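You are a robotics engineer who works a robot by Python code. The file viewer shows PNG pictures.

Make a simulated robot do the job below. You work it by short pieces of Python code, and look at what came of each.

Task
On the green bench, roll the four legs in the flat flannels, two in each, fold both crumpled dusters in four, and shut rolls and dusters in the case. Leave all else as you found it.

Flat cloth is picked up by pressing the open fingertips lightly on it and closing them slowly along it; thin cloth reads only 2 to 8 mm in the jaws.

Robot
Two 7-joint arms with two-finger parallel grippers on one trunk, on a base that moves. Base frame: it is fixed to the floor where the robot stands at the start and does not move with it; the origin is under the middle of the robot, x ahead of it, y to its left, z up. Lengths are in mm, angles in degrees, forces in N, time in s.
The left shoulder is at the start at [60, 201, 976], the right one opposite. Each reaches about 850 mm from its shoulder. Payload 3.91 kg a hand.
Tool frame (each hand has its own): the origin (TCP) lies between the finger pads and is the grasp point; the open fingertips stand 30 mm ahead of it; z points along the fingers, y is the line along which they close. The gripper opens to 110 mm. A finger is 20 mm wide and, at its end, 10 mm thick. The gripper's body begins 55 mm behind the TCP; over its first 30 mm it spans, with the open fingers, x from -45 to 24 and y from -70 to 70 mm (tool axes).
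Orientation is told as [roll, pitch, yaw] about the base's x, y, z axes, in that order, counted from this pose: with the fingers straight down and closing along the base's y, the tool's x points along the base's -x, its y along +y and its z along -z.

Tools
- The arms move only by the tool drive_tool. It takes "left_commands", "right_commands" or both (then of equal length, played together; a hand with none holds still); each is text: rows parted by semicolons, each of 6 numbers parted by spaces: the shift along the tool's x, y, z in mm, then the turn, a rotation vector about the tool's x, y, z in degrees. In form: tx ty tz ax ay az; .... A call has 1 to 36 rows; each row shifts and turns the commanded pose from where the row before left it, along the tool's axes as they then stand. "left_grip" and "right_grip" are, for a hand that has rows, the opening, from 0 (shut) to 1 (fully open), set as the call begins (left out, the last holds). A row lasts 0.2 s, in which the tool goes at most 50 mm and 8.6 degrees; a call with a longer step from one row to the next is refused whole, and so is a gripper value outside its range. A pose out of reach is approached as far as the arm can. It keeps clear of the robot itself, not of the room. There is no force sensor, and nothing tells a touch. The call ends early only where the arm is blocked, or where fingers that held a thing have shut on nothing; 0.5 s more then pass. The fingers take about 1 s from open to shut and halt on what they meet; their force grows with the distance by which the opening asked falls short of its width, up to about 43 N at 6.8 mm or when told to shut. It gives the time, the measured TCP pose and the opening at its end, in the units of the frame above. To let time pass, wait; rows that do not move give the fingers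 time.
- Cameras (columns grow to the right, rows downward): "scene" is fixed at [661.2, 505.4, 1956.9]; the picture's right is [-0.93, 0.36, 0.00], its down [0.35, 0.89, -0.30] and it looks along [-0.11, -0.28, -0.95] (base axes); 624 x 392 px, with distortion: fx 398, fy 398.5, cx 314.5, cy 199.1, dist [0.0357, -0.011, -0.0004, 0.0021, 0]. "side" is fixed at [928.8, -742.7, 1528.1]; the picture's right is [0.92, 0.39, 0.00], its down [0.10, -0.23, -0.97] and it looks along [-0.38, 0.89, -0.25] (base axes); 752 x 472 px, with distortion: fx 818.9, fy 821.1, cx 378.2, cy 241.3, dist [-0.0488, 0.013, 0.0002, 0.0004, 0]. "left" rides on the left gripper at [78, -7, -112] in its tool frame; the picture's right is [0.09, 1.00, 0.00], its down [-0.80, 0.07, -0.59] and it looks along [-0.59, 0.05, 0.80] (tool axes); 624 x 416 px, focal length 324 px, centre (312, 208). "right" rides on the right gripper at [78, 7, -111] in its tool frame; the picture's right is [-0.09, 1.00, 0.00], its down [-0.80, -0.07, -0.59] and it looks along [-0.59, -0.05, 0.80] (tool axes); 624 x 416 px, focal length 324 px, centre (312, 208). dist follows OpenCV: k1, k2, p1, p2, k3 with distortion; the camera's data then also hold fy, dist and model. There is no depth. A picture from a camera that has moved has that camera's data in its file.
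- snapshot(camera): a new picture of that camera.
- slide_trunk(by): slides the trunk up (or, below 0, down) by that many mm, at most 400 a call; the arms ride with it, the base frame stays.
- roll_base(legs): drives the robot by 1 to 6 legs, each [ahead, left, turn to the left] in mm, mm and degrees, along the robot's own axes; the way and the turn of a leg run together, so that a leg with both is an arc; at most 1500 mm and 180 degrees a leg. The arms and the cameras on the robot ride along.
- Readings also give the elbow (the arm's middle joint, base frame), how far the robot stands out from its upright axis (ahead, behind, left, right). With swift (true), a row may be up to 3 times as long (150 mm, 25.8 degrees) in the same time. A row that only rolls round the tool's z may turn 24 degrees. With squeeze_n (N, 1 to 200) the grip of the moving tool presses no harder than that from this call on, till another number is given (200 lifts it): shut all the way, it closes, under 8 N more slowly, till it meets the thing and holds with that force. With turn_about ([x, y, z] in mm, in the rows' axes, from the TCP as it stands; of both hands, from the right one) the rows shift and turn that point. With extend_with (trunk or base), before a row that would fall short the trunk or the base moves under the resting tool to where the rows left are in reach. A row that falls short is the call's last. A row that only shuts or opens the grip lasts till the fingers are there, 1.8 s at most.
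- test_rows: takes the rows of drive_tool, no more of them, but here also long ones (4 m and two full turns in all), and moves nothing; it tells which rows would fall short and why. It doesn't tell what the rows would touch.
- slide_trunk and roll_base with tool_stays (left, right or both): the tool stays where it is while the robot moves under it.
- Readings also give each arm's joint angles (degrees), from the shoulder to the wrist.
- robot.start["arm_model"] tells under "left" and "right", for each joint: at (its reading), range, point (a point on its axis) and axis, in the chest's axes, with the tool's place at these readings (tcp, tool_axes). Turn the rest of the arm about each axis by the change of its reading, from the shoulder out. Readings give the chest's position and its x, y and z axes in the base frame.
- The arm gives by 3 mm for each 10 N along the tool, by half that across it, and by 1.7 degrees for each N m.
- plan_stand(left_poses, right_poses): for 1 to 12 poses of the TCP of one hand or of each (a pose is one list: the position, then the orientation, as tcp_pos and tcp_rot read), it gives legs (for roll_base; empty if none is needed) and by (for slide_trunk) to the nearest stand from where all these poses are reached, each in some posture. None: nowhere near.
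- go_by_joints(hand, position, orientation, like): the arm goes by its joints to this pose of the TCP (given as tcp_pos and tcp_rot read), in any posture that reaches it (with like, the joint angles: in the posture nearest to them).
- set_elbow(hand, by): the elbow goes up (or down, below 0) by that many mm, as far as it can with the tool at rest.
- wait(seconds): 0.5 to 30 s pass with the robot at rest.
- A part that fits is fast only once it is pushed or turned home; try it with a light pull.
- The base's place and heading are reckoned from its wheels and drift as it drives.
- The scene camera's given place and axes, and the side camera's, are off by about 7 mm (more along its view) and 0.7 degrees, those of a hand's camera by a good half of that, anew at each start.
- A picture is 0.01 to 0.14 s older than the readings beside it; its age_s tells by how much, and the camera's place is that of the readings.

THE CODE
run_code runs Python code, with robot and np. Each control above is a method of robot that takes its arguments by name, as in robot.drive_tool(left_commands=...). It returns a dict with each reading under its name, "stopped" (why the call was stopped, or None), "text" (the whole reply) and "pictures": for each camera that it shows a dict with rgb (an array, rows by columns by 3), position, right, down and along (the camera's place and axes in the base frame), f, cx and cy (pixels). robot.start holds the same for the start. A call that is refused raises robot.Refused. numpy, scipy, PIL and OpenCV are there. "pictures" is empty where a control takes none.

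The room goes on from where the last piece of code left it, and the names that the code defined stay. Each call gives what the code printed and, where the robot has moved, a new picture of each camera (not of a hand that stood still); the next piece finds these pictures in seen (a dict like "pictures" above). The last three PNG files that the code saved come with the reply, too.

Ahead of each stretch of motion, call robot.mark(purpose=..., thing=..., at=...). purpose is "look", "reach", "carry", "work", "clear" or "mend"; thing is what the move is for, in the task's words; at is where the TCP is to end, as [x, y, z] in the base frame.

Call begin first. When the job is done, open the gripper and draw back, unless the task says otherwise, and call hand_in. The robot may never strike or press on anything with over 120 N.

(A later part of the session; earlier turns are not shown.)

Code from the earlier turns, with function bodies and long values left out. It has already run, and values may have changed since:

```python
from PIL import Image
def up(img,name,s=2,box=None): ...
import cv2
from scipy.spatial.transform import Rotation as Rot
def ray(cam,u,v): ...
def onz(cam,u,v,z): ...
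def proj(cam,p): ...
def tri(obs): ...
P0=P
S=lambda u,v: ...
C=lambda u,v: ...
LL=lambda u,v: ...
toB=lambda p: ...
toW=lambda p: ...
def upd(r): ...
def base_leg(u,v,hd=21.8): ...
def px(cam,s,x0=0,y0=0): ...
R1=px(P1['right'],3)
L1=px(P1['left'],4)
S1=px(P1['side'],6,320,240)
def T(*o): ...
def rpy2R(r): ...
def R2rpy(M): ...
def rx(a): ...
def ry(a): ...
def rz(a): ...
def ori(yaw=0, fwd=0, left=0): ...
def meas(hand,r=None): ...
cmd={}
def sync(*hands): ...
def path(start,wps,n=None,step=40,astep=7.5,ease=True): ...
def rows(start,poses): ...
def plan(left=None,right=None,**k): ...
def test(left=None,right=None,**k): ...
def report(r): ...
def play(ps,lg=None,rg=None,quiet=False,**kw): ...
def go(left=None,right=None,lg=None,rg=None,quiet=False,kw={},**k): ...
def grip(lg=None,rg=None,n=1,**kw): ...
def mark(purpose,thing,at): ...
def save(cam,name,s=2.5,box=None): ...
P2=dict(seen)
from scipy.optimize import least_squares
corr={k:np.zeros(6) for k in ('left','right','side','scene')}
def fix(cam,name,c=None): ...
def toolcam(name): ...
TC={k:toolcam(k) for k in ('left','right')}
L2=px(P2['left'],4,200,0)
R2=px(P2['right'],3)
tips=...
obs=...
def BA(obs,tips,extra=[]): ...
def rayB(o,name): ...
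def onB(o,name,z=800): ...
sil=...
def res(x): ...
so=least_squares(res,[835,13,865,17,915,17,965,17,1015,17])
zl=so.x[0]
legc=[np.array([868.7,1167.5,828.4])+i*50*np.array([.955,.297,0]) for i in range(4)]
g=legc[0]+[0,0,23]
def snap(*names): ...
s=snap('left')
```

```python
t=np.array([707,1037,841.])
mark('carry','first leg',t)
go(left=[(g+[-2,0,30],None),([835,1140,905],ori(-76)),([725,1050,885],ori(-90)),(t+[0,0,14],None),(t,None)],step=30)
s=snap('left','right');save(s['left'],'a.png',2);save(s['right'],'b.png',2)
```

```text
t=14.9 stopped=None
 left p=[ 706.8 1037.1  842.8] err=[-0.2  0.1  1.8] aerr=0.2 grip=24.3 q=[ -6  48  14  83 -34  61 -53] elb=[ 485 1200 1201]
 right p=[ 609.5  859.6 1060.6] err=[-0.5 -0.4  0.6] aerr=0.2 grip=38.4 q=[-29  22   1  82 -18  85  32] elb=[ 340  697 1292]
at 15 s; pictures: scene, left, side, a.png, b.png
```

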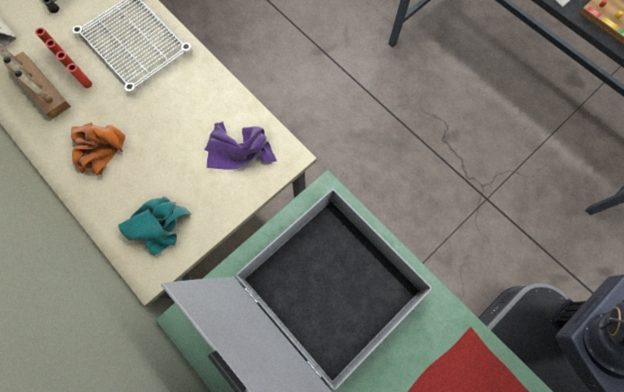

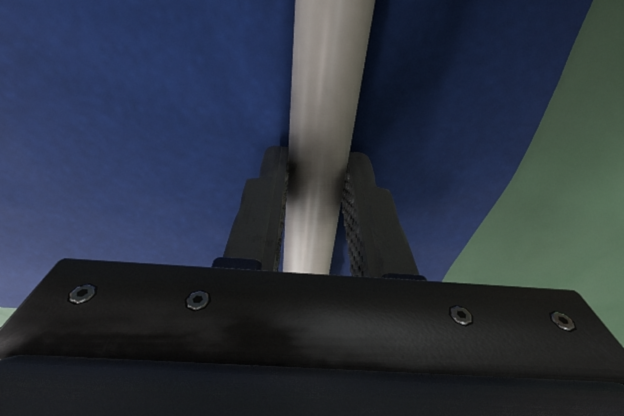

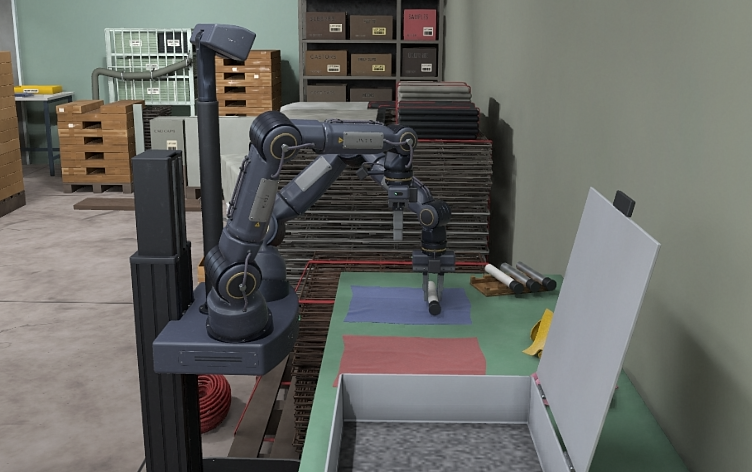

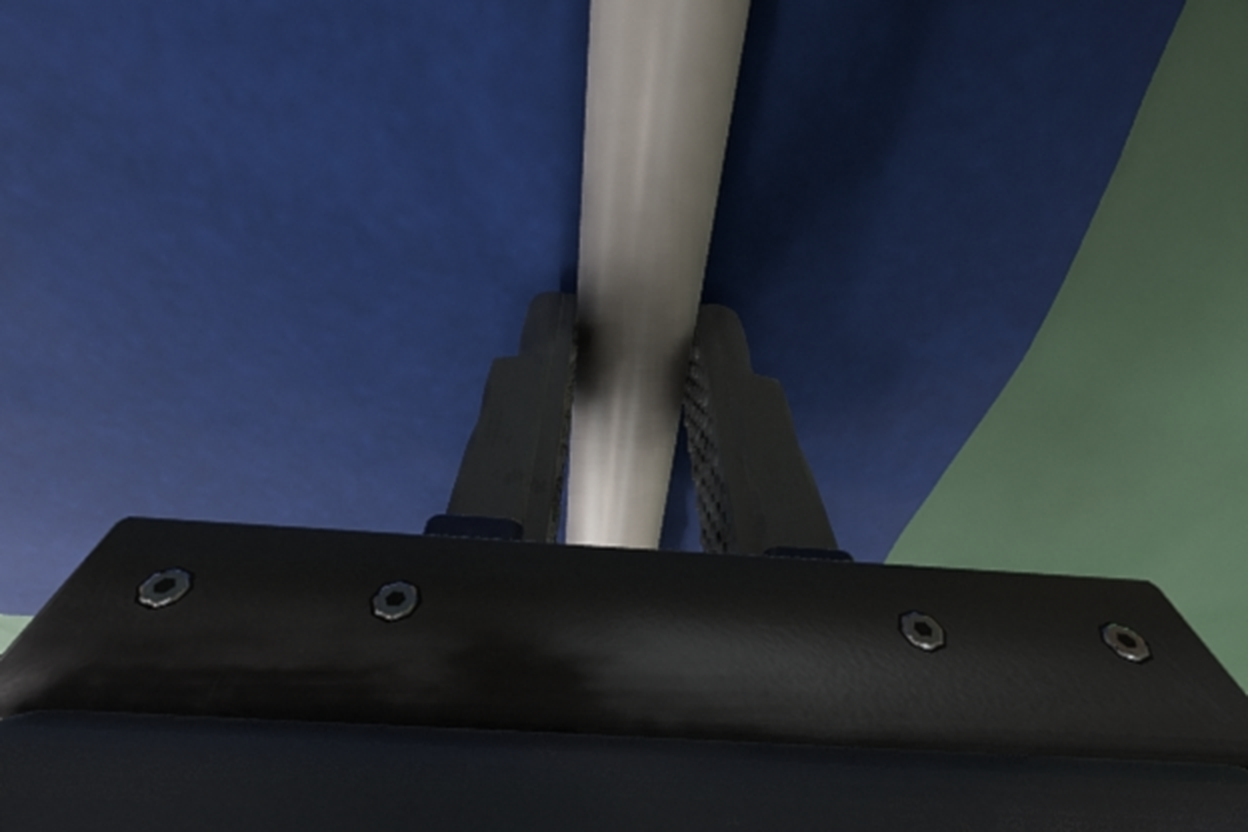

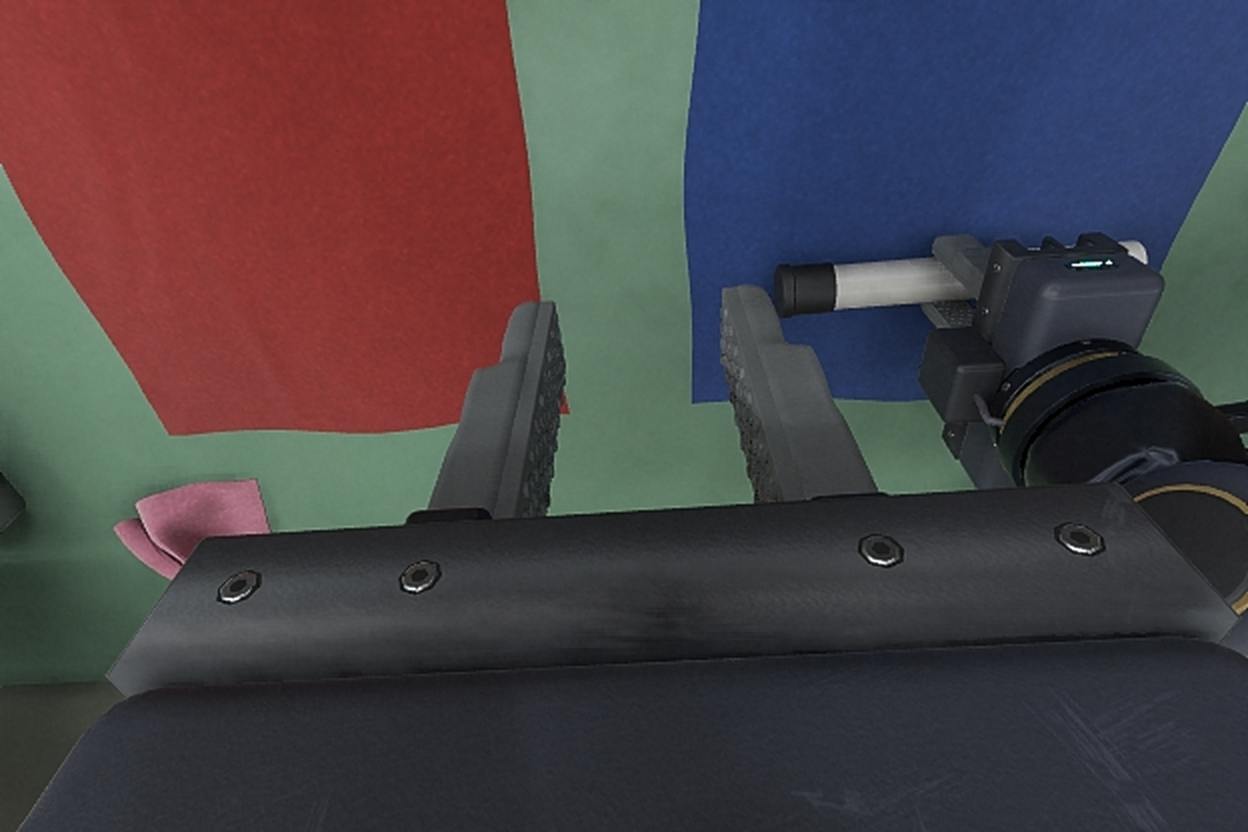

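```python
go(left=[(t+[0,0,-1.5],None)])
mark('clear','first leg',t+[0,0,40])
grip(lg=30,n=3)
def tilted(c,f,d=23.5): return c+d*np.array([-np.sin(np.radians(f))*.955,-np.sin(np.radians(f))*.297,np.cos(np.radians(f))])
def legori(f): return rz(17.3)@ori(-90,f)
f=12;g=tilted(legc[1],f)
pre=tilted(legc[1],f,70)
print(test(left=[(t+[0,0,45],None),([830,1140,915],legori(8)),(pre,legori(f)),(g,None)]))
```

```text
t=15.4 stopped=None
 left p=[ 706.2 1037.   840.7] err=[-0.8 -0.   1.2] aerr=0.2 grip=24.3 q=[ -6  48  14  83 -34  60 -53] elb=[ 486 1199 1200]
 right p=[ 609.5  859.6 1060.6] err=[-0.5 -0.4  0.6] aerr=0.2 grip=38.4 q=[-29  22   1  82 -18  85  32] elb=[ 340  697 1292]
t=16.6 stopped=None
 left p=[ 706.5 1036.3  840.9] err=[-0.5 -0.7  1.4] aerr=0.2 grip=30.4 q=[ -6  48  14  83 -34  61 -53] elb=[ 486 1199 1200]
 right p=[ 609.5  859.6 1060.6] err=[-0.5 -0.4  0.6] aerr=0.2 grip=38.4 q=[-29  22   1  82 -18  85  32] elb=[ 340  697 1292]
every row is in reach
at 17 s; pictures: scene, left, side
```

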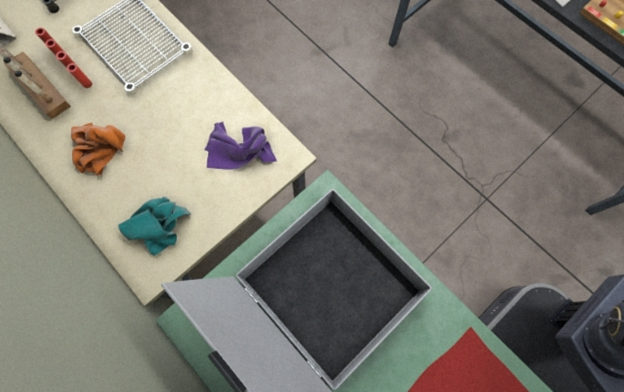

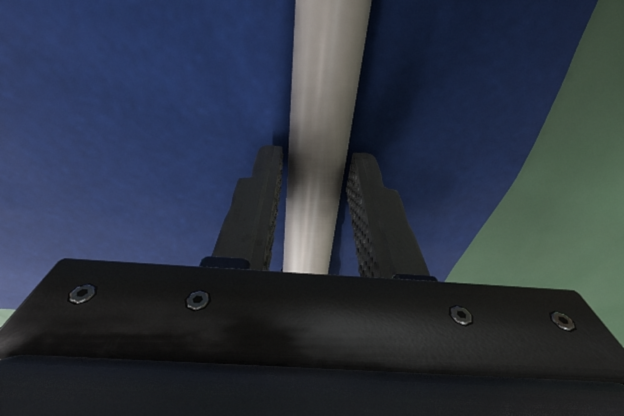

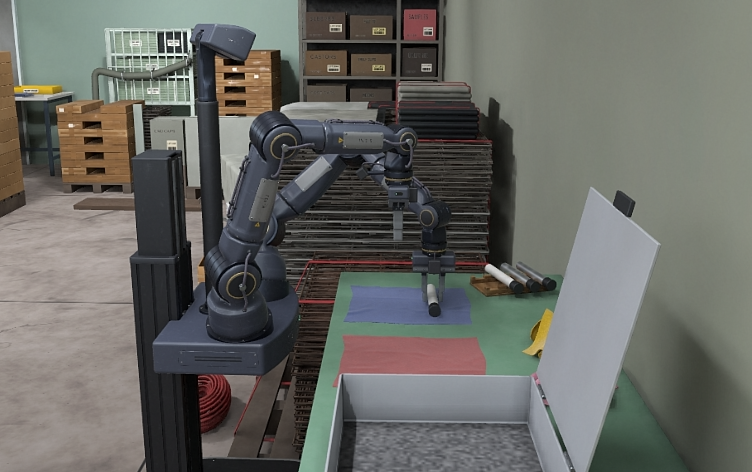

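```python
mark('reach','second leg',g)
go(left=[(t+[0,0,45],None),([830,1140,915],legori(8)),(pre,legori(f)),(g,None)],lg=38,step=35)
r=grip(lg=0,squeeze_n=25)
s=snap('right');save(s['right'],'b.png',2)
```

```text
t=19.6 stopped=None
 left p=[ 911.9 1180.8  852.9] err=[ 0.1 -0.1  1.5] aerr=0.2 grip=38.4 q=[  2  72   9  23 -33  76 -68] elb=[ 558 1190 1073]
 right p=[ 609.4  859.8 1060.9] err=[-0.6 -0.2  0.9] aerr=0.2 grip=38.4 q=[-29  22   1  83 -18  85  32] elb=[ 340  697 1292]
t=20.8 stopped=None
 left p=[ 911.  1181.2  853.5] err=[-0.8  0.4  2.1] aerr=0.1 grip=24.3 q=[  2  71   9  24 -33  75 -68] elb=[ 558 1192 1076]
 right p=[ 609.3  859.7 1060.9] err=[-0.7 -0.3  0.9] aerr=0.2 grip=38.4 q=[-29  22   1  83 -18  85  32] elb=[ 340  697 1292]
at 21 s; pictures: scene, left, side, b.png
```

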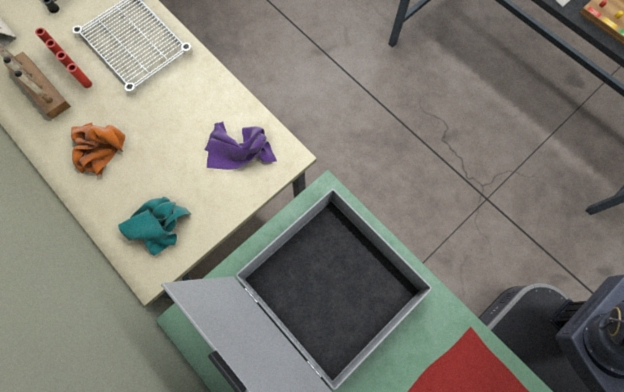

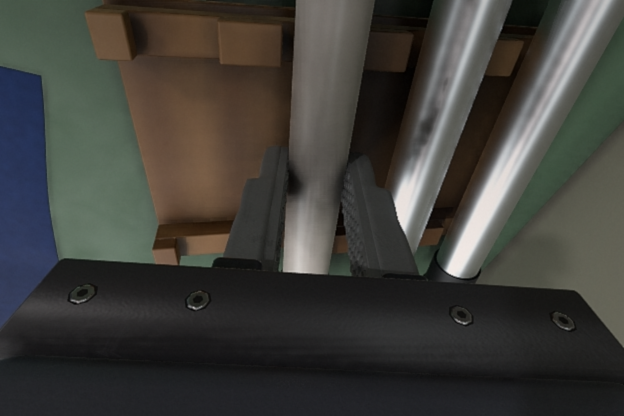

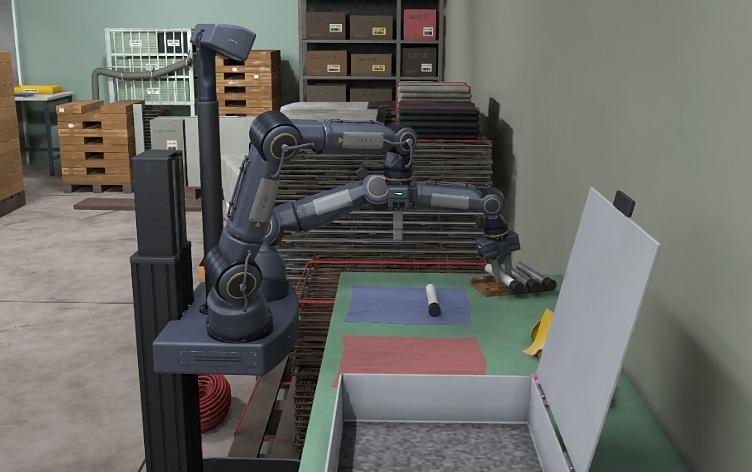

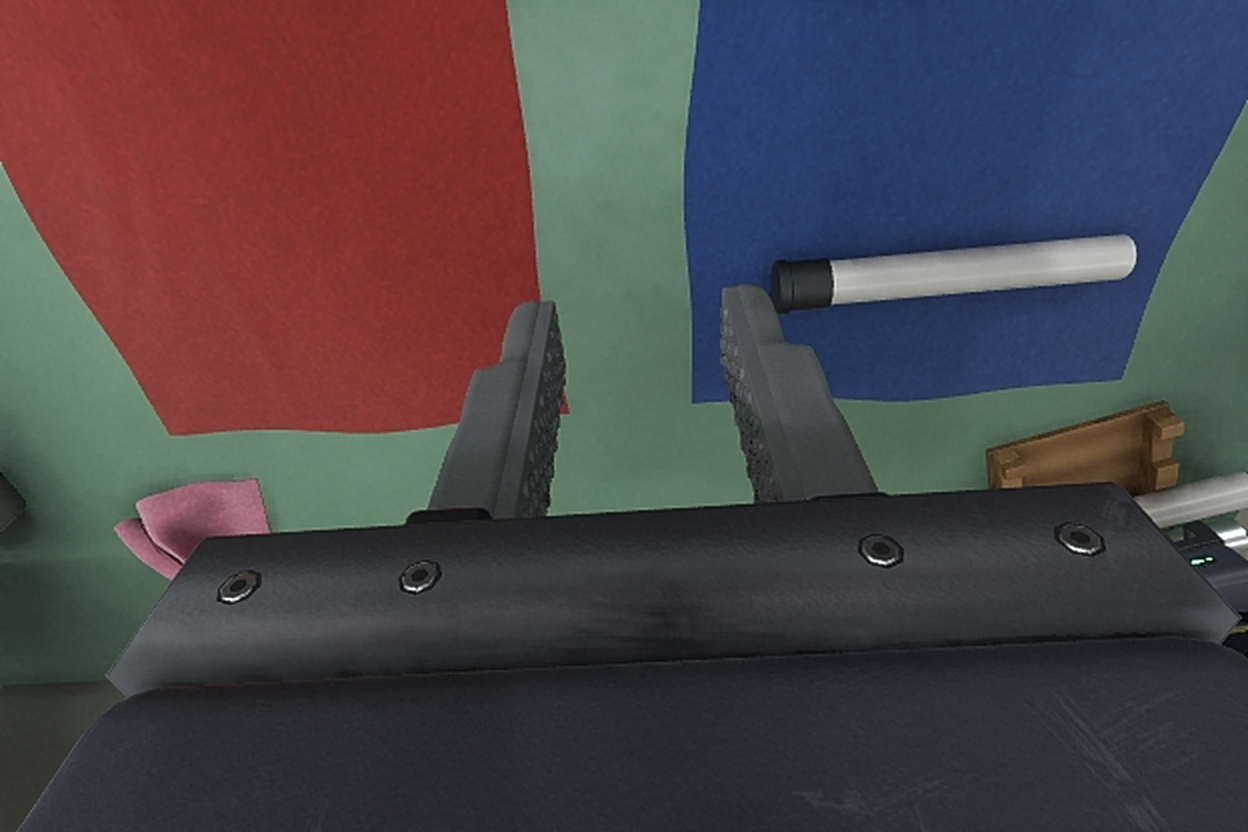

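```python
t=np.array([667,1037,838.])
mark('carry','second leg',t)
go(left=[(g+[-5,0,32],None),([870,1160,905],legori(8)),([690,1050,895],ori(-90)),(t+[0,0,28],None),(t+[0,0,8],None),(t,None)],step=32)
mark('clear','second leg',t+[0,0,40])
grip(lg=29,n=3)
s=snap('right');save(s['right'],'b.png',2)
```

```text
t=24.0 stopped=None
 left p=[ 665.  1036.9  839.2] err=[-2.  -0.1  1.2] aerr=0.5 grip=24.3 q=[ -7  43  13  94 -34  56 -49] elb=[ 465 1206 1219]
 right p=[ 609.2  859.6 1060.9] err=[-0.8 -0.4  0.9] aerr=0.2 grip=38.4 q=[-29  22   1  82 -18  85  32] elb=[ 340  697 1291]
t=25.7 stopped=None
 left p=[ 666.3 1036.8  838.8] err=[-0.7 -0.2  0.8] aerr=0.1 grip=29.4 q=[ -7  43  13  93 -34  56 -49] elb=[ 466 1206 1218]
 right p=[ 609.4  859.6 1060.8] err=[-0.6 -0.4  0.8] aerr=0.2 grip=38.4 q=[-29  22   1  82 -18  85  32] elb=[ 340  697 1291]
at 26 s; pictures: scene, left, side, b.png
```

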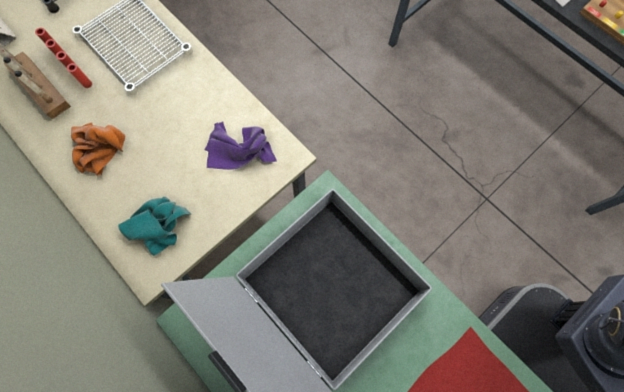

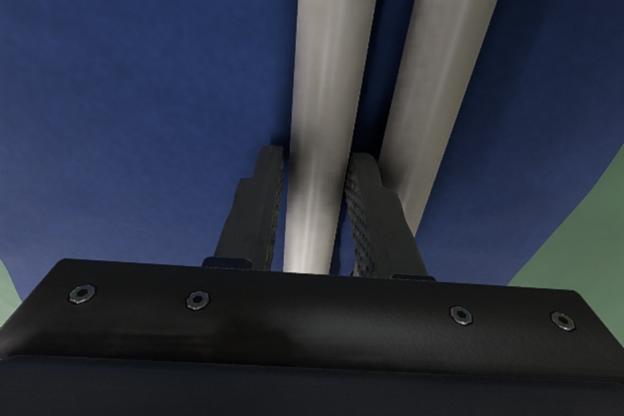

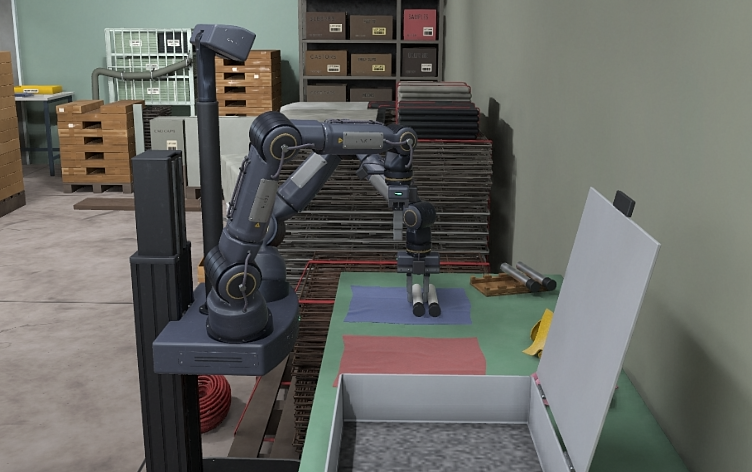

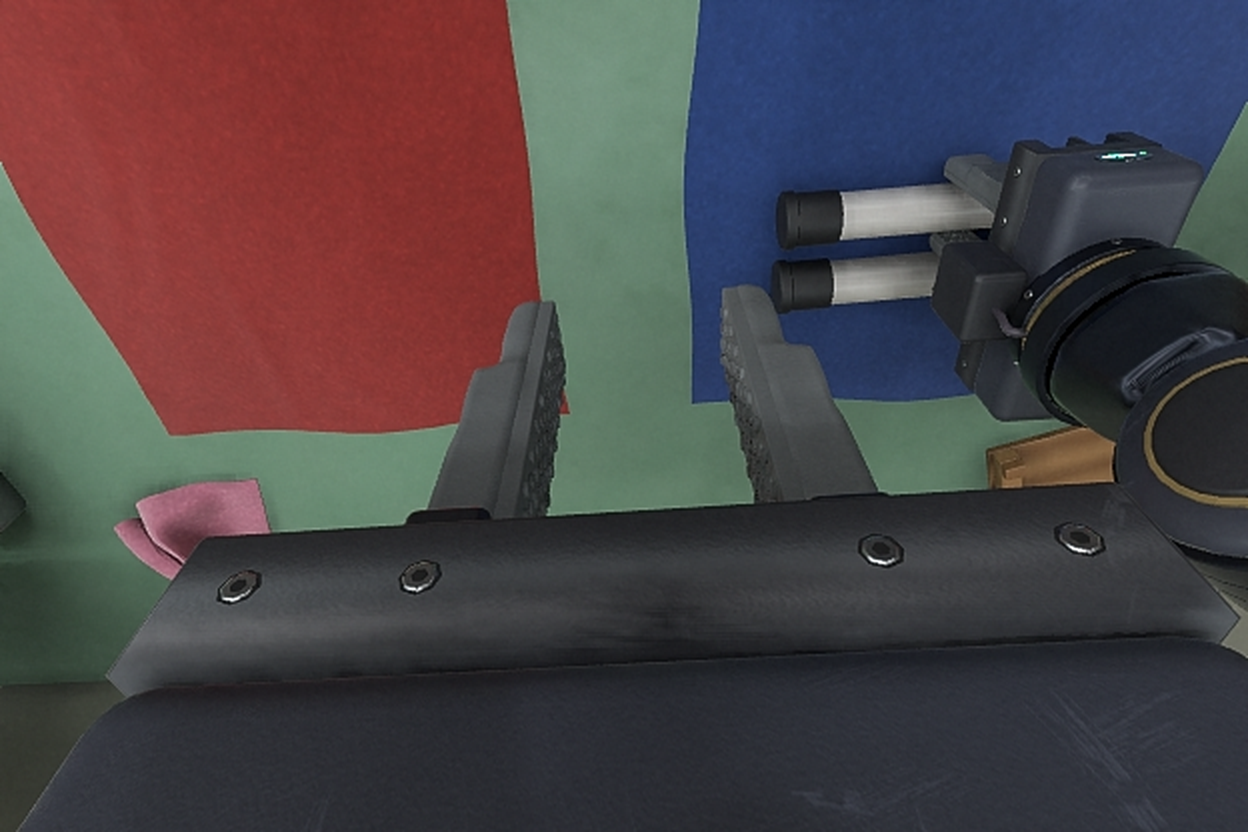

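```python
from PIL import ImageDraw
def topview(cam,name,ur,vr,z=800,s=3,grid=50,pts=(),fn=None):
    c=fix(cam,name)
    U,V=np.meshgrid(ur[1]-np.arange(int((ur[1]-ur[0])*s))/s,vr[1]-np.arange(int((vr[1]-vr[0])*s))/s,indexing='ij')
    Pw=toW(np.stack([U,V,np.full_like(U,z)],-1).reshape(-1,3))-c['position']
    x,y,w=Pw@c['right'],Pw@c['down'],Pw@c['along'];w=np.where(w<1,np.nan,w);x=x/w;y=y/w
    k=c.get('dist',np.zeros(5));r2=x*x+y*y;f_=1+k[0]*r2+k[1]*r2*r2
    xd=x*f_+2*k[2]*x*y+k[3]*(r2+2*x*x);yd=y*f_+k[2]*(r2+2*y*y)+2*k[3]*x*y
    mx=np.nan_to_num(xd*c['f']+c['cx'],nan=-9).reshape(U.shape).astype('f4');my=np.nan_to_num(yd*c.get('fy',c['f'])+c['cy'],nan=-9).reshape(U.shape).astype('f4')
    im=Image.fromarray(cv2.remap(c['rgb'],mx,my,cv2.INTER_CUBIC));d=ImageDraw.Draw(im,'RGBA')
    if grid:
        for u in range(int(np.ceil(ur[0]/grid)*grid),int(ur[1]),grid):
            d.line([(0,(ur[1]-u)*s),(im.width,(ur[1]-u)*s)],fill=(255,255,255,60));d.text((2,(ur[1]-u)*s),str(u),fill=(255,255,0,255),font_size=14)
        for v in range(int(np.ceil(vr[0]/grid)*grid),int(vr[1]),grid):
            d.line([((vr[1]-v)*s,0),((vr[1]-v)*s,im.height)],fill=(255,255,255,60));d.text(((vr[1]-v)*s+2,2),str(v),fill=(255,255,0,255),font_size=14)
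    for p in pts:
        a,b=(vr[1]-p[1])*s,(ur[1]-p[0])*s;d.ellipse([a-4,b-4,a+4,b+4],outline=(0,255,255,255))
    if fn: im.save(fn)
    return im
def hcat(ims,fn):
    o=Image.new('RGB',(sum(i.width for i in ims),max(i.height for i in ims)));x=0
    for i in ims:o.paste(i,(x,0));x+=i.width
    o.save(fn)
def pinch_geo(corner,du,dv,W=40,ang=12,me=15,ms=11):
    # du,dv: inward signs along u and v; returns TCP (xy), yaw, closing direction (inward)
    c=np.array([du*np.sin(np.radians(ang)),dv*np.cos(np.radians(ang))])
    outer=np.array(corner[:2])+[du*me,dv*ms]
    yaw=np.degrees(np.arctan2(-c[0]*dv,c[1]*dv))
    return outer+c*(5+W/2),yaw,c
pl,yl,cl=pinch_geo([804.9,1179.9],-1,-1);pr,yr,cr=pinch_geo([799.9,886.4],-1,1)
print(pl,yl,cl,pr,yr,cr)
mark('clear','second leg',t+[0,0,45])
go(left=[(t+[0,0,45],None)],quiet=True,step=50,ease=False)
mark('reach','blue flannel far corners',[*pl,860])
go(left=[([740,1100,905],ori(-45)),([*pl,862],ori(yl))],right=[([740,900,930],ori(yr/2)),([*pr,862],ori(yr))],lg=40,rg=40)
s=snap('left','right')
hcat([topview(s['left'],'left',(680,860),(1060,1240),s=4,grid=20,pts=[pl]),topview(s['right'],'right',(680,860),(820,1000),s=4,grid=20,pts=[pr])],'a.png')
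```

```text
[ 784.7 1144.4] -12.0 [-0.2 -1. ] [779.7 921.9] 12.0 [-0.2  1. ]
t=29.6 stopped=None
 left p=[ 784.  1144.6  862.7] err=[-0.7  0.1  0.7] aerr=0.1 grip=40.3 q=[ -4  50  -3  64 -20  68   0] elb=[ 497 1201 1186]
 right p=[779.6 921.8 862.4] err=[-0.1 -0.   0.4] aerr=0.1 grip=38.4 q=[-20  62   1  53 -20  73  15] elb=[ 509  786 1159]
at 30 s; pictures: scene, right, left, side, a.png
```

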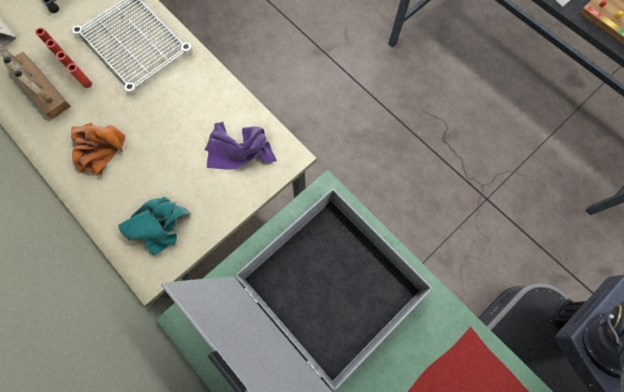

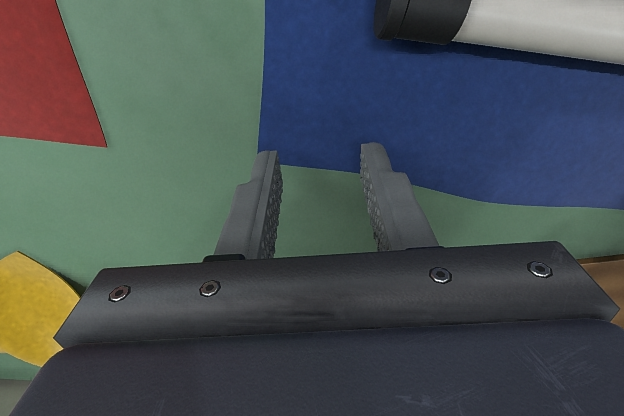

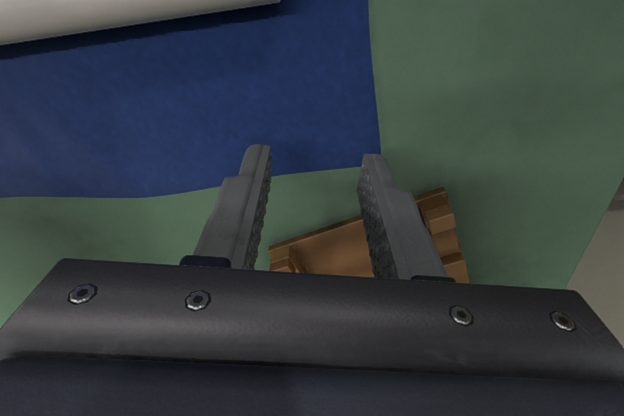

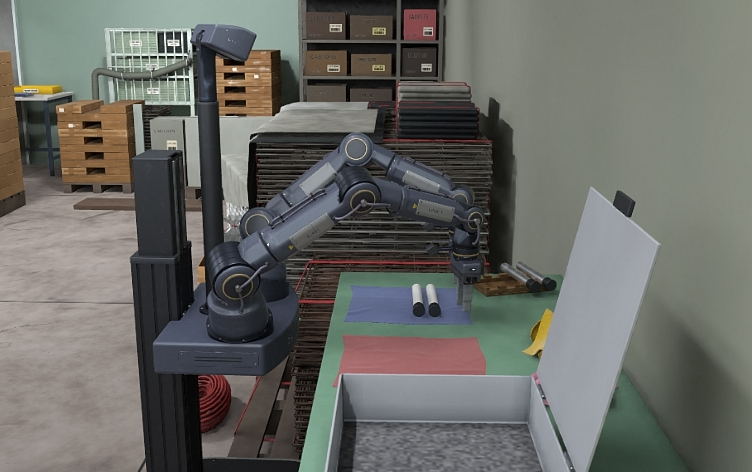

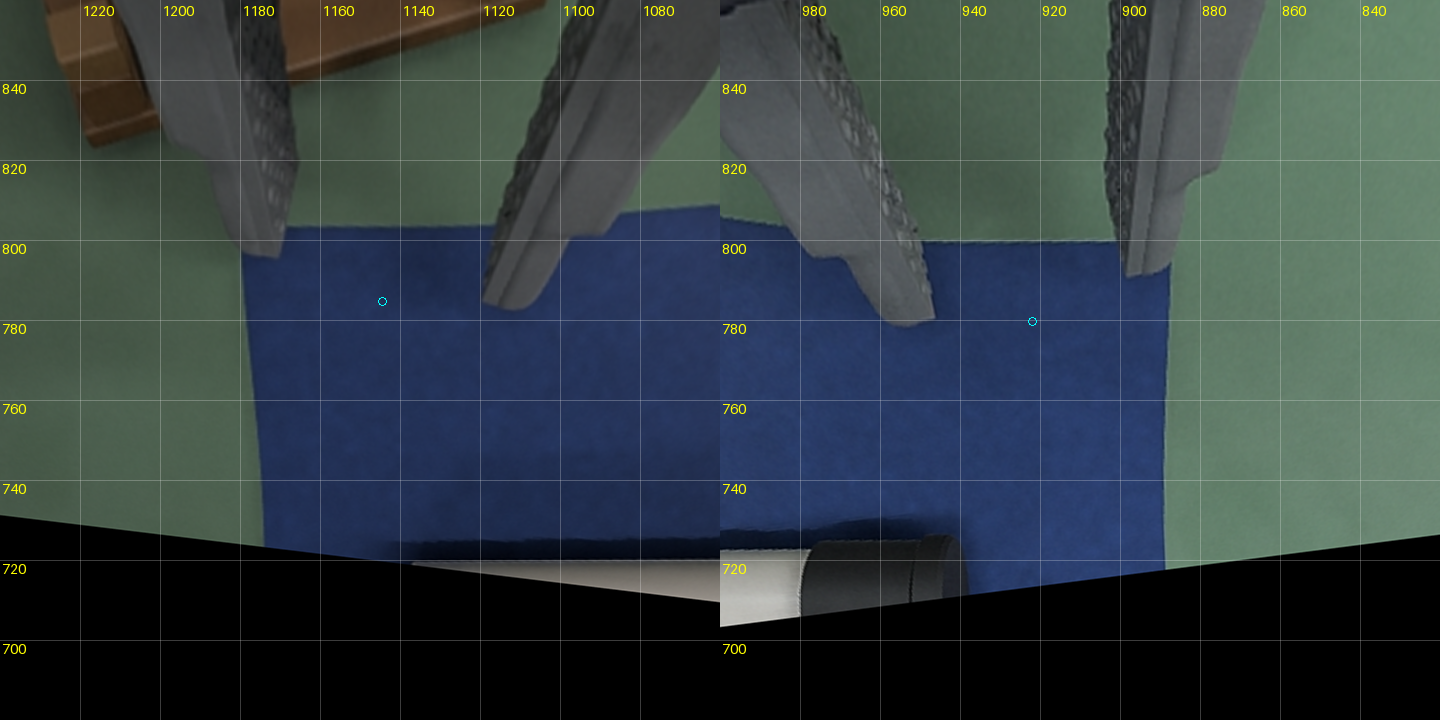

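```python
pl=pl+[1.5,0];pr=pr+[2,0]
go(left=[([*pl,832],None)],right=[([*pr,832],None)],step=15)
go(left=[([*pl,828],None)],right=[([*pr,828],None)],n=2)
```

```text
t=30.8 stopped=None
 left p=[ 785.1 1144.6  833.1] err=[-1.1  0.1  1.1] aerr=0.1 grip=40.3 q=[ -3  53  -3  65 -20  64   0] elb=[ 506 1201 1174]
 right p=[781.9 921.9 832.8] err=[0.2 0.  0.8] aerr=0.1 grip=38.4 q=[-19  65   0  54 -21  70  15] elb=[ 518  788 1147]
t=31.5 stopped=None
 left p=[ 785.1 1144.1  831.6] err=[-1.1 -0.4  3.6] aerr=0.1 grip=40.3 q=[ -3  53  -3  65 -20  64   0] elb=[ 507 1201 1173]
 right p=[782.  921.8 831.7] err=[ 0.3 -0.   3.7] aerr=0.2 grip=38.4 q=[-19  65   0  54 -21  70  15] elb=[ 518  789 1146]
at 31 s; pictures: scene, right, left, side
```

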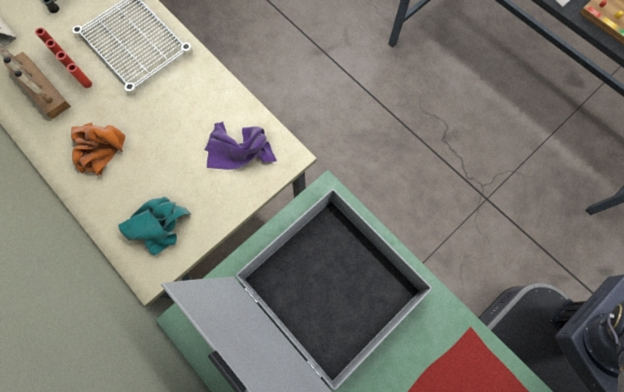

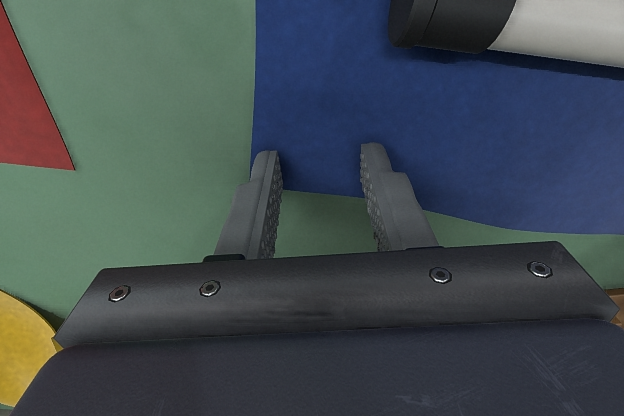

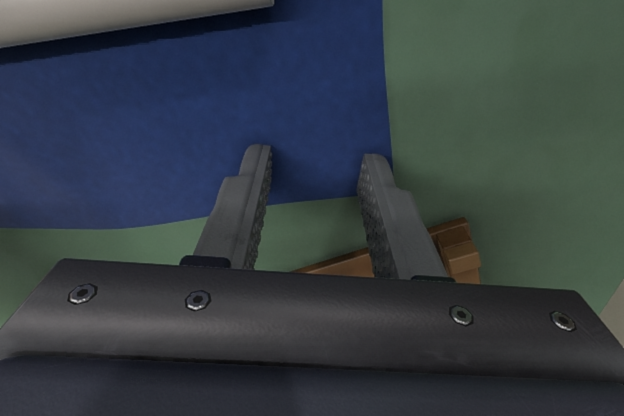

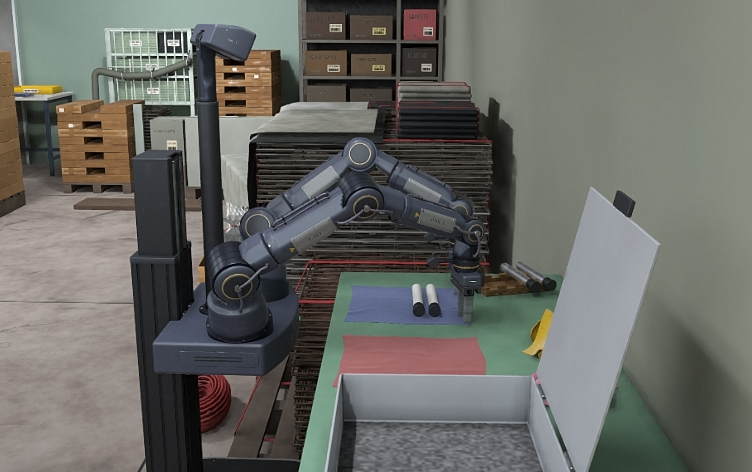

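```python
def pinch(sp,z=829.5,n=6,sq=7):
    # sp: hand -> xy shift while closing
    ps={}
    for a,d in sp.items():
        p,Q=cmd[a]
        ps[a]=[(np.array([p[0]+d[0]*k/n,p[1]+d[1]*k/n,z]),Q) for k in range(n+1)]
    return play(ps,lg=0 if 'left' in sp else None,rg=0 if 'right' in sp else None,squeeze_n=sq)
mark('work','blue flannel far corners',[*(pl+cl*17),829.5])
r=pinch({'left':cl*17,'right':cr*16})
s=snap('left','right')
def hands(s,fn='a.png',box=(130,40,500,280),sc=2.5):
    hcat([Image.fromarray(s[k]['rgb']).crop(box).resize((int((box[2]-box[0])*sc),int((box[3]-box[1])*sc)),Image.LANCZOS) for k in ('right','left')],fn)
hands(s)
```

```text
t=33.3 stopped=None
 left p=[ 781.3 1127.7  831.6] err=[-1.4 -0.1  2.1] aerr=0.2 grip=25.6 q=[ -5  53  -3  66 -20  64   2] elb=[ 506 1193 1176]
 right p=[778.6 937.6 831.8] err=[0.2 0.1 2.3] aerr=0.3 grip=18.6 q=[-21  66   0  53 -21  70  16] elb=[ 517  798 1144]
at 34 s; pictures: scene, right, left, side, a.png
```

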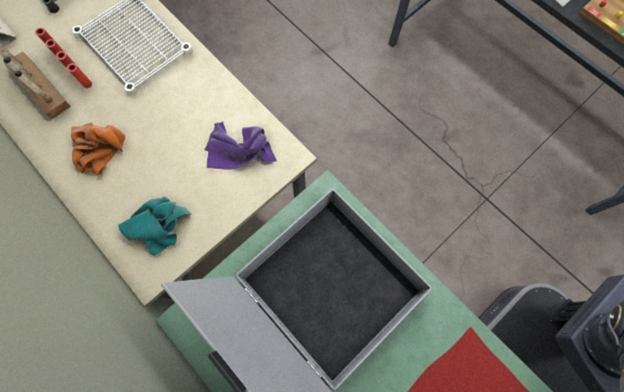

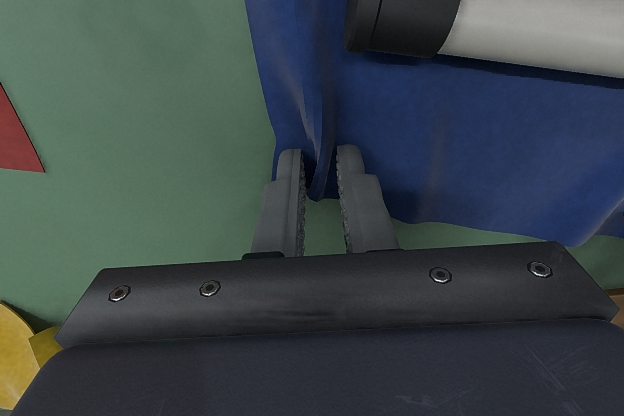

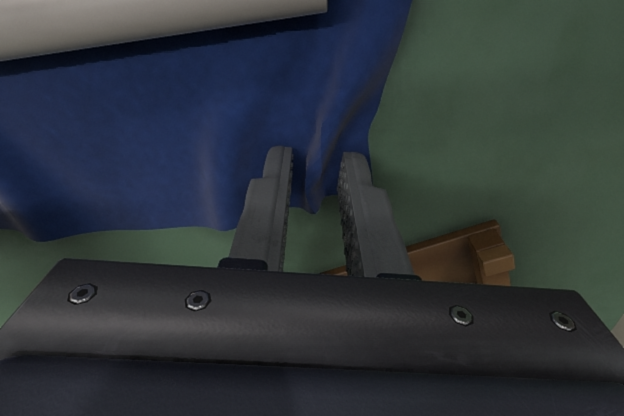

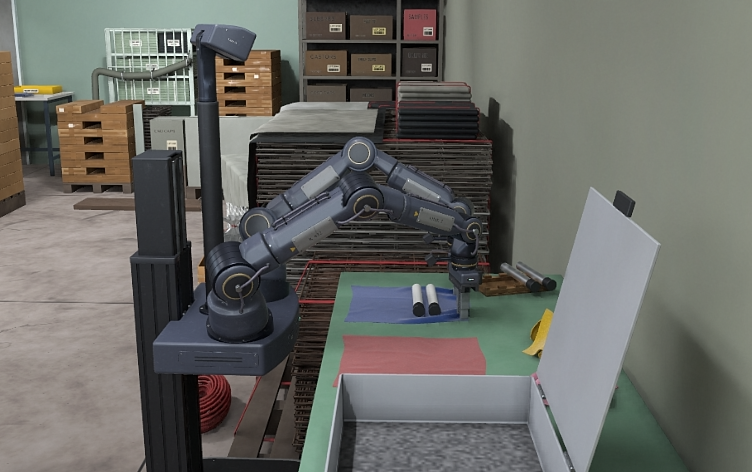

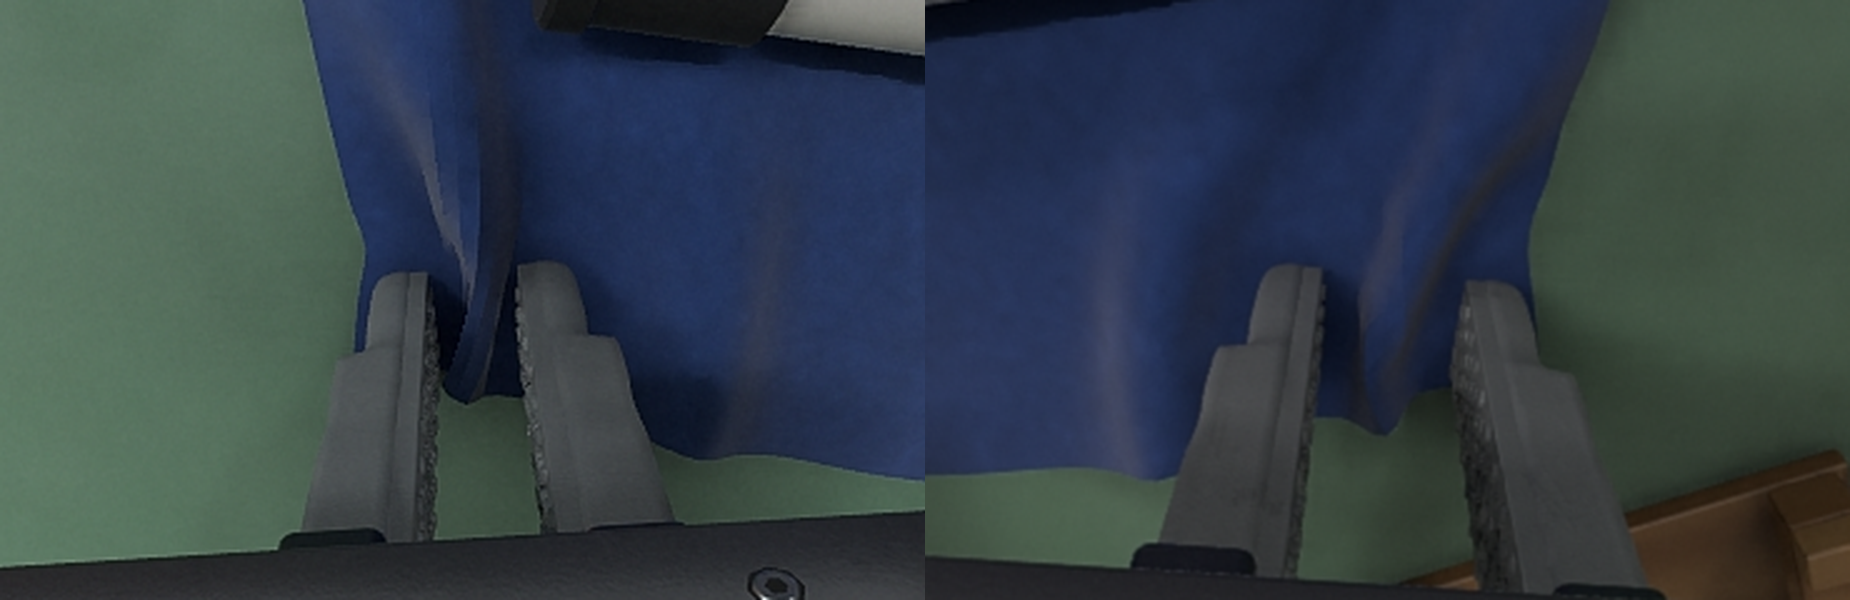

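```python
r=grip(lg=0,rg=0,n=3,squeeze_n=20)
s=snap('left','right');hands(s)
```

```text
t=35.2 stopped=None
 left p=[ 781.4 1127.1  831.6] err=[-1.3 -0.7  2.1] aerr=0.1 grip=1.9 q=[ -5  53  -3  66 -20  64   2] elb=[ 506 1192 1176]
 right p=[778.4 938.  831.8] err=[0.  0.5 2.3] aerr=0.1 grip=1.9 q=[-21  66   0  53 -20  70  16] elb=[ 517  798 1144]
at 35 s; pictures: scene, right, left, side, a.png
```

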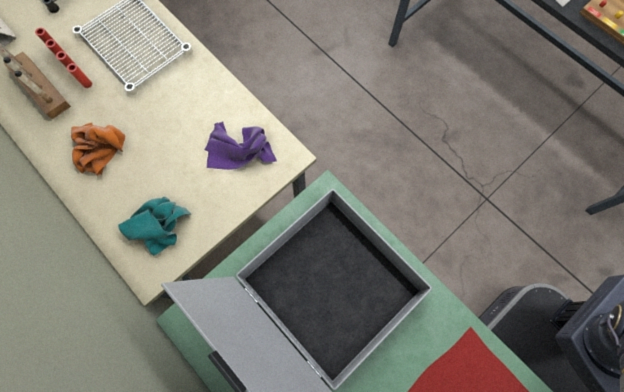

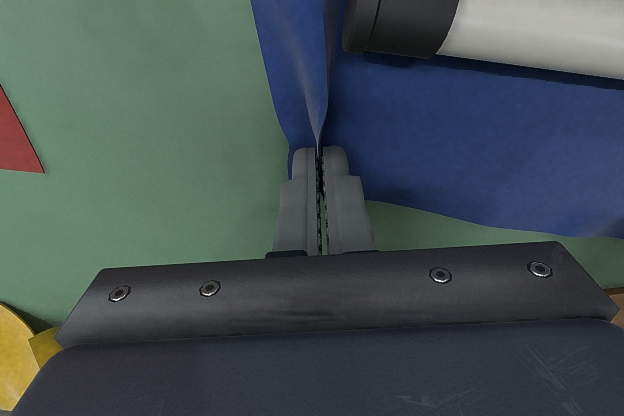

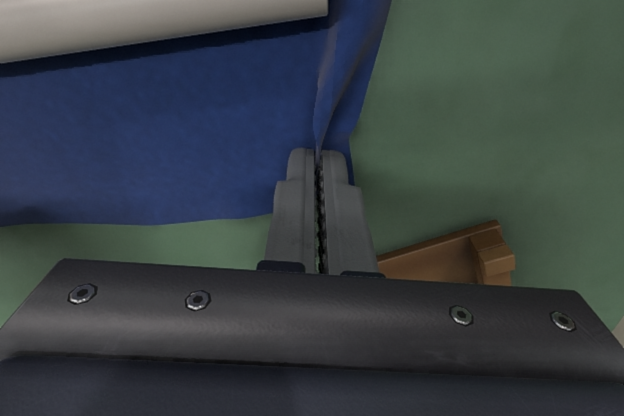

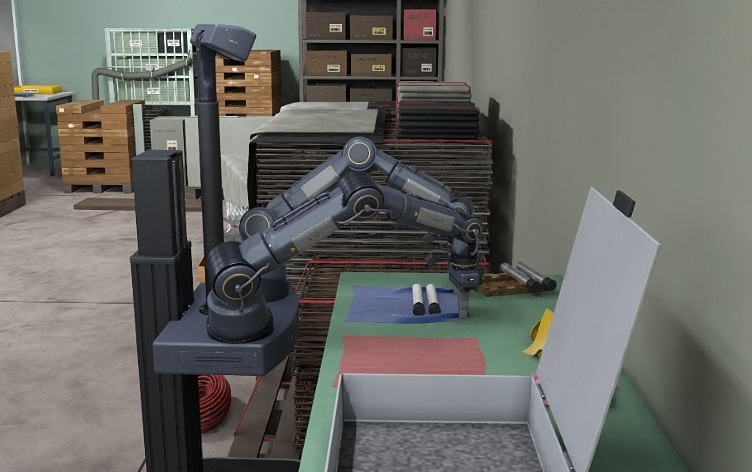

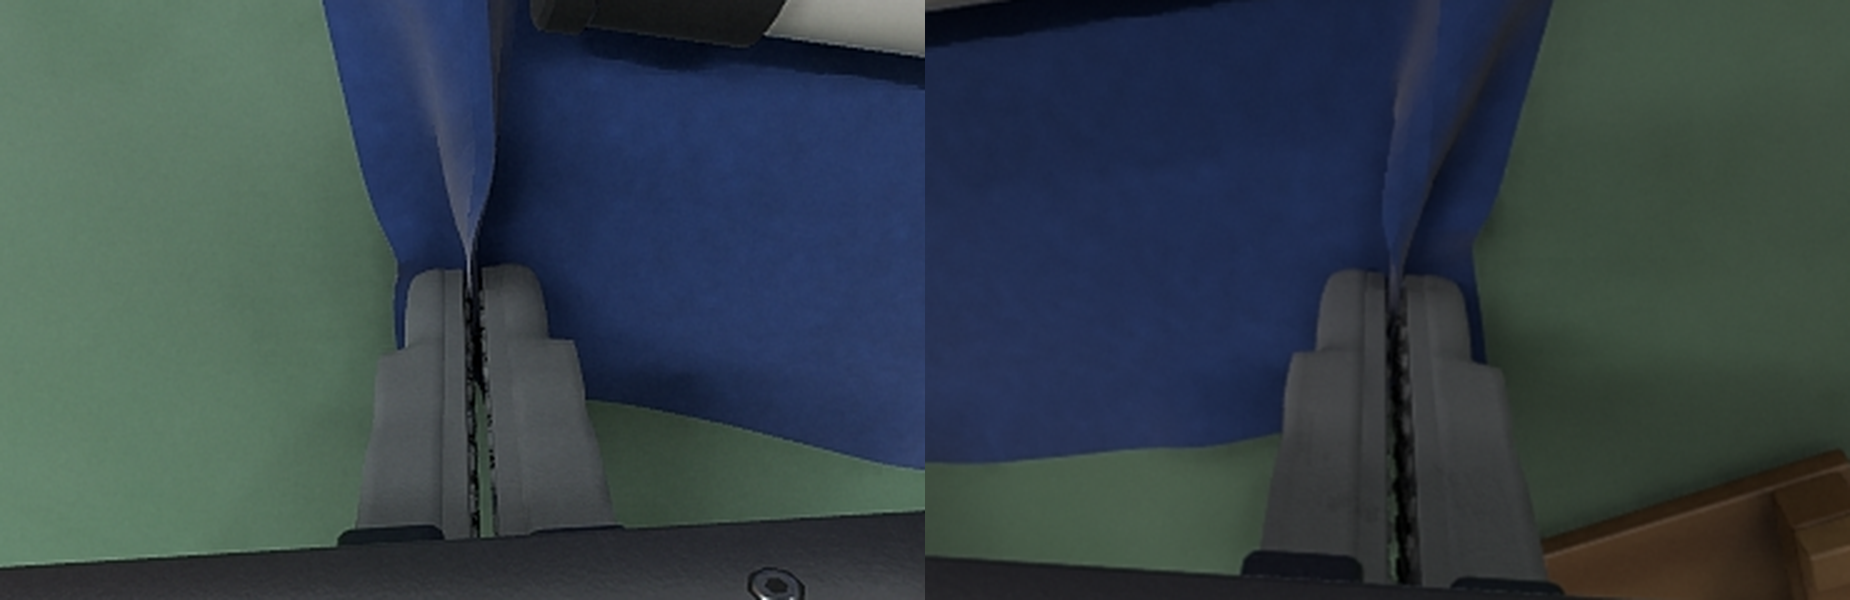

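```python
def tip(u,v,z,Q): return (np.array([u,v,z])-30*Q[:,2],Q)
vl,vr=cmd['left'][0][1],cmd['right'][0][1]
arc=[(777,812,3,.9),(765,834,15,.7),(742,853,28,.4),(714,861,40,.15),(690,855,50,0),(672,843,55,0)]
Lw=[tip(u+1,vl,z,ori(yl*k,f)) for u,z,f,k in arc];Rw=[tip(u-1,vr,z,ori(yr*k,f)) for u,z,f,k in arc]
print(test(left=Lw,right=Rw,step=20,astep=5))
mark('work','blue flannel over the legs',Lw[-1][0])
go(left=Lw,right=Rw,step=20,astep=5)
s=snap('left','right','side');hands(s,box=(0,0,624,280),sc=1.6);save(s['side'],'b.png',7,(330,230,520,350))
```

```text
every row is in reach
t=39.5 stopped=None
 left p=[ 647.9 1127.6  861.1] err=[-0.5 -0.2  0.9] aerr=0.3 grip=1.9 q=[-48  41 -51 136  -3 -38  14] elb=[ 384 1081 1273]
 right p=[646.1 937.7 861.5] err=[-0.3  0.2  1.3] aerr=0.2 grip=1.9 q=[-90  80 -69 123 -32 -20  92] elb=[ 234 1040 1147]
at 40 s; pictures: scene, right, left, side, a.png, b.png
```

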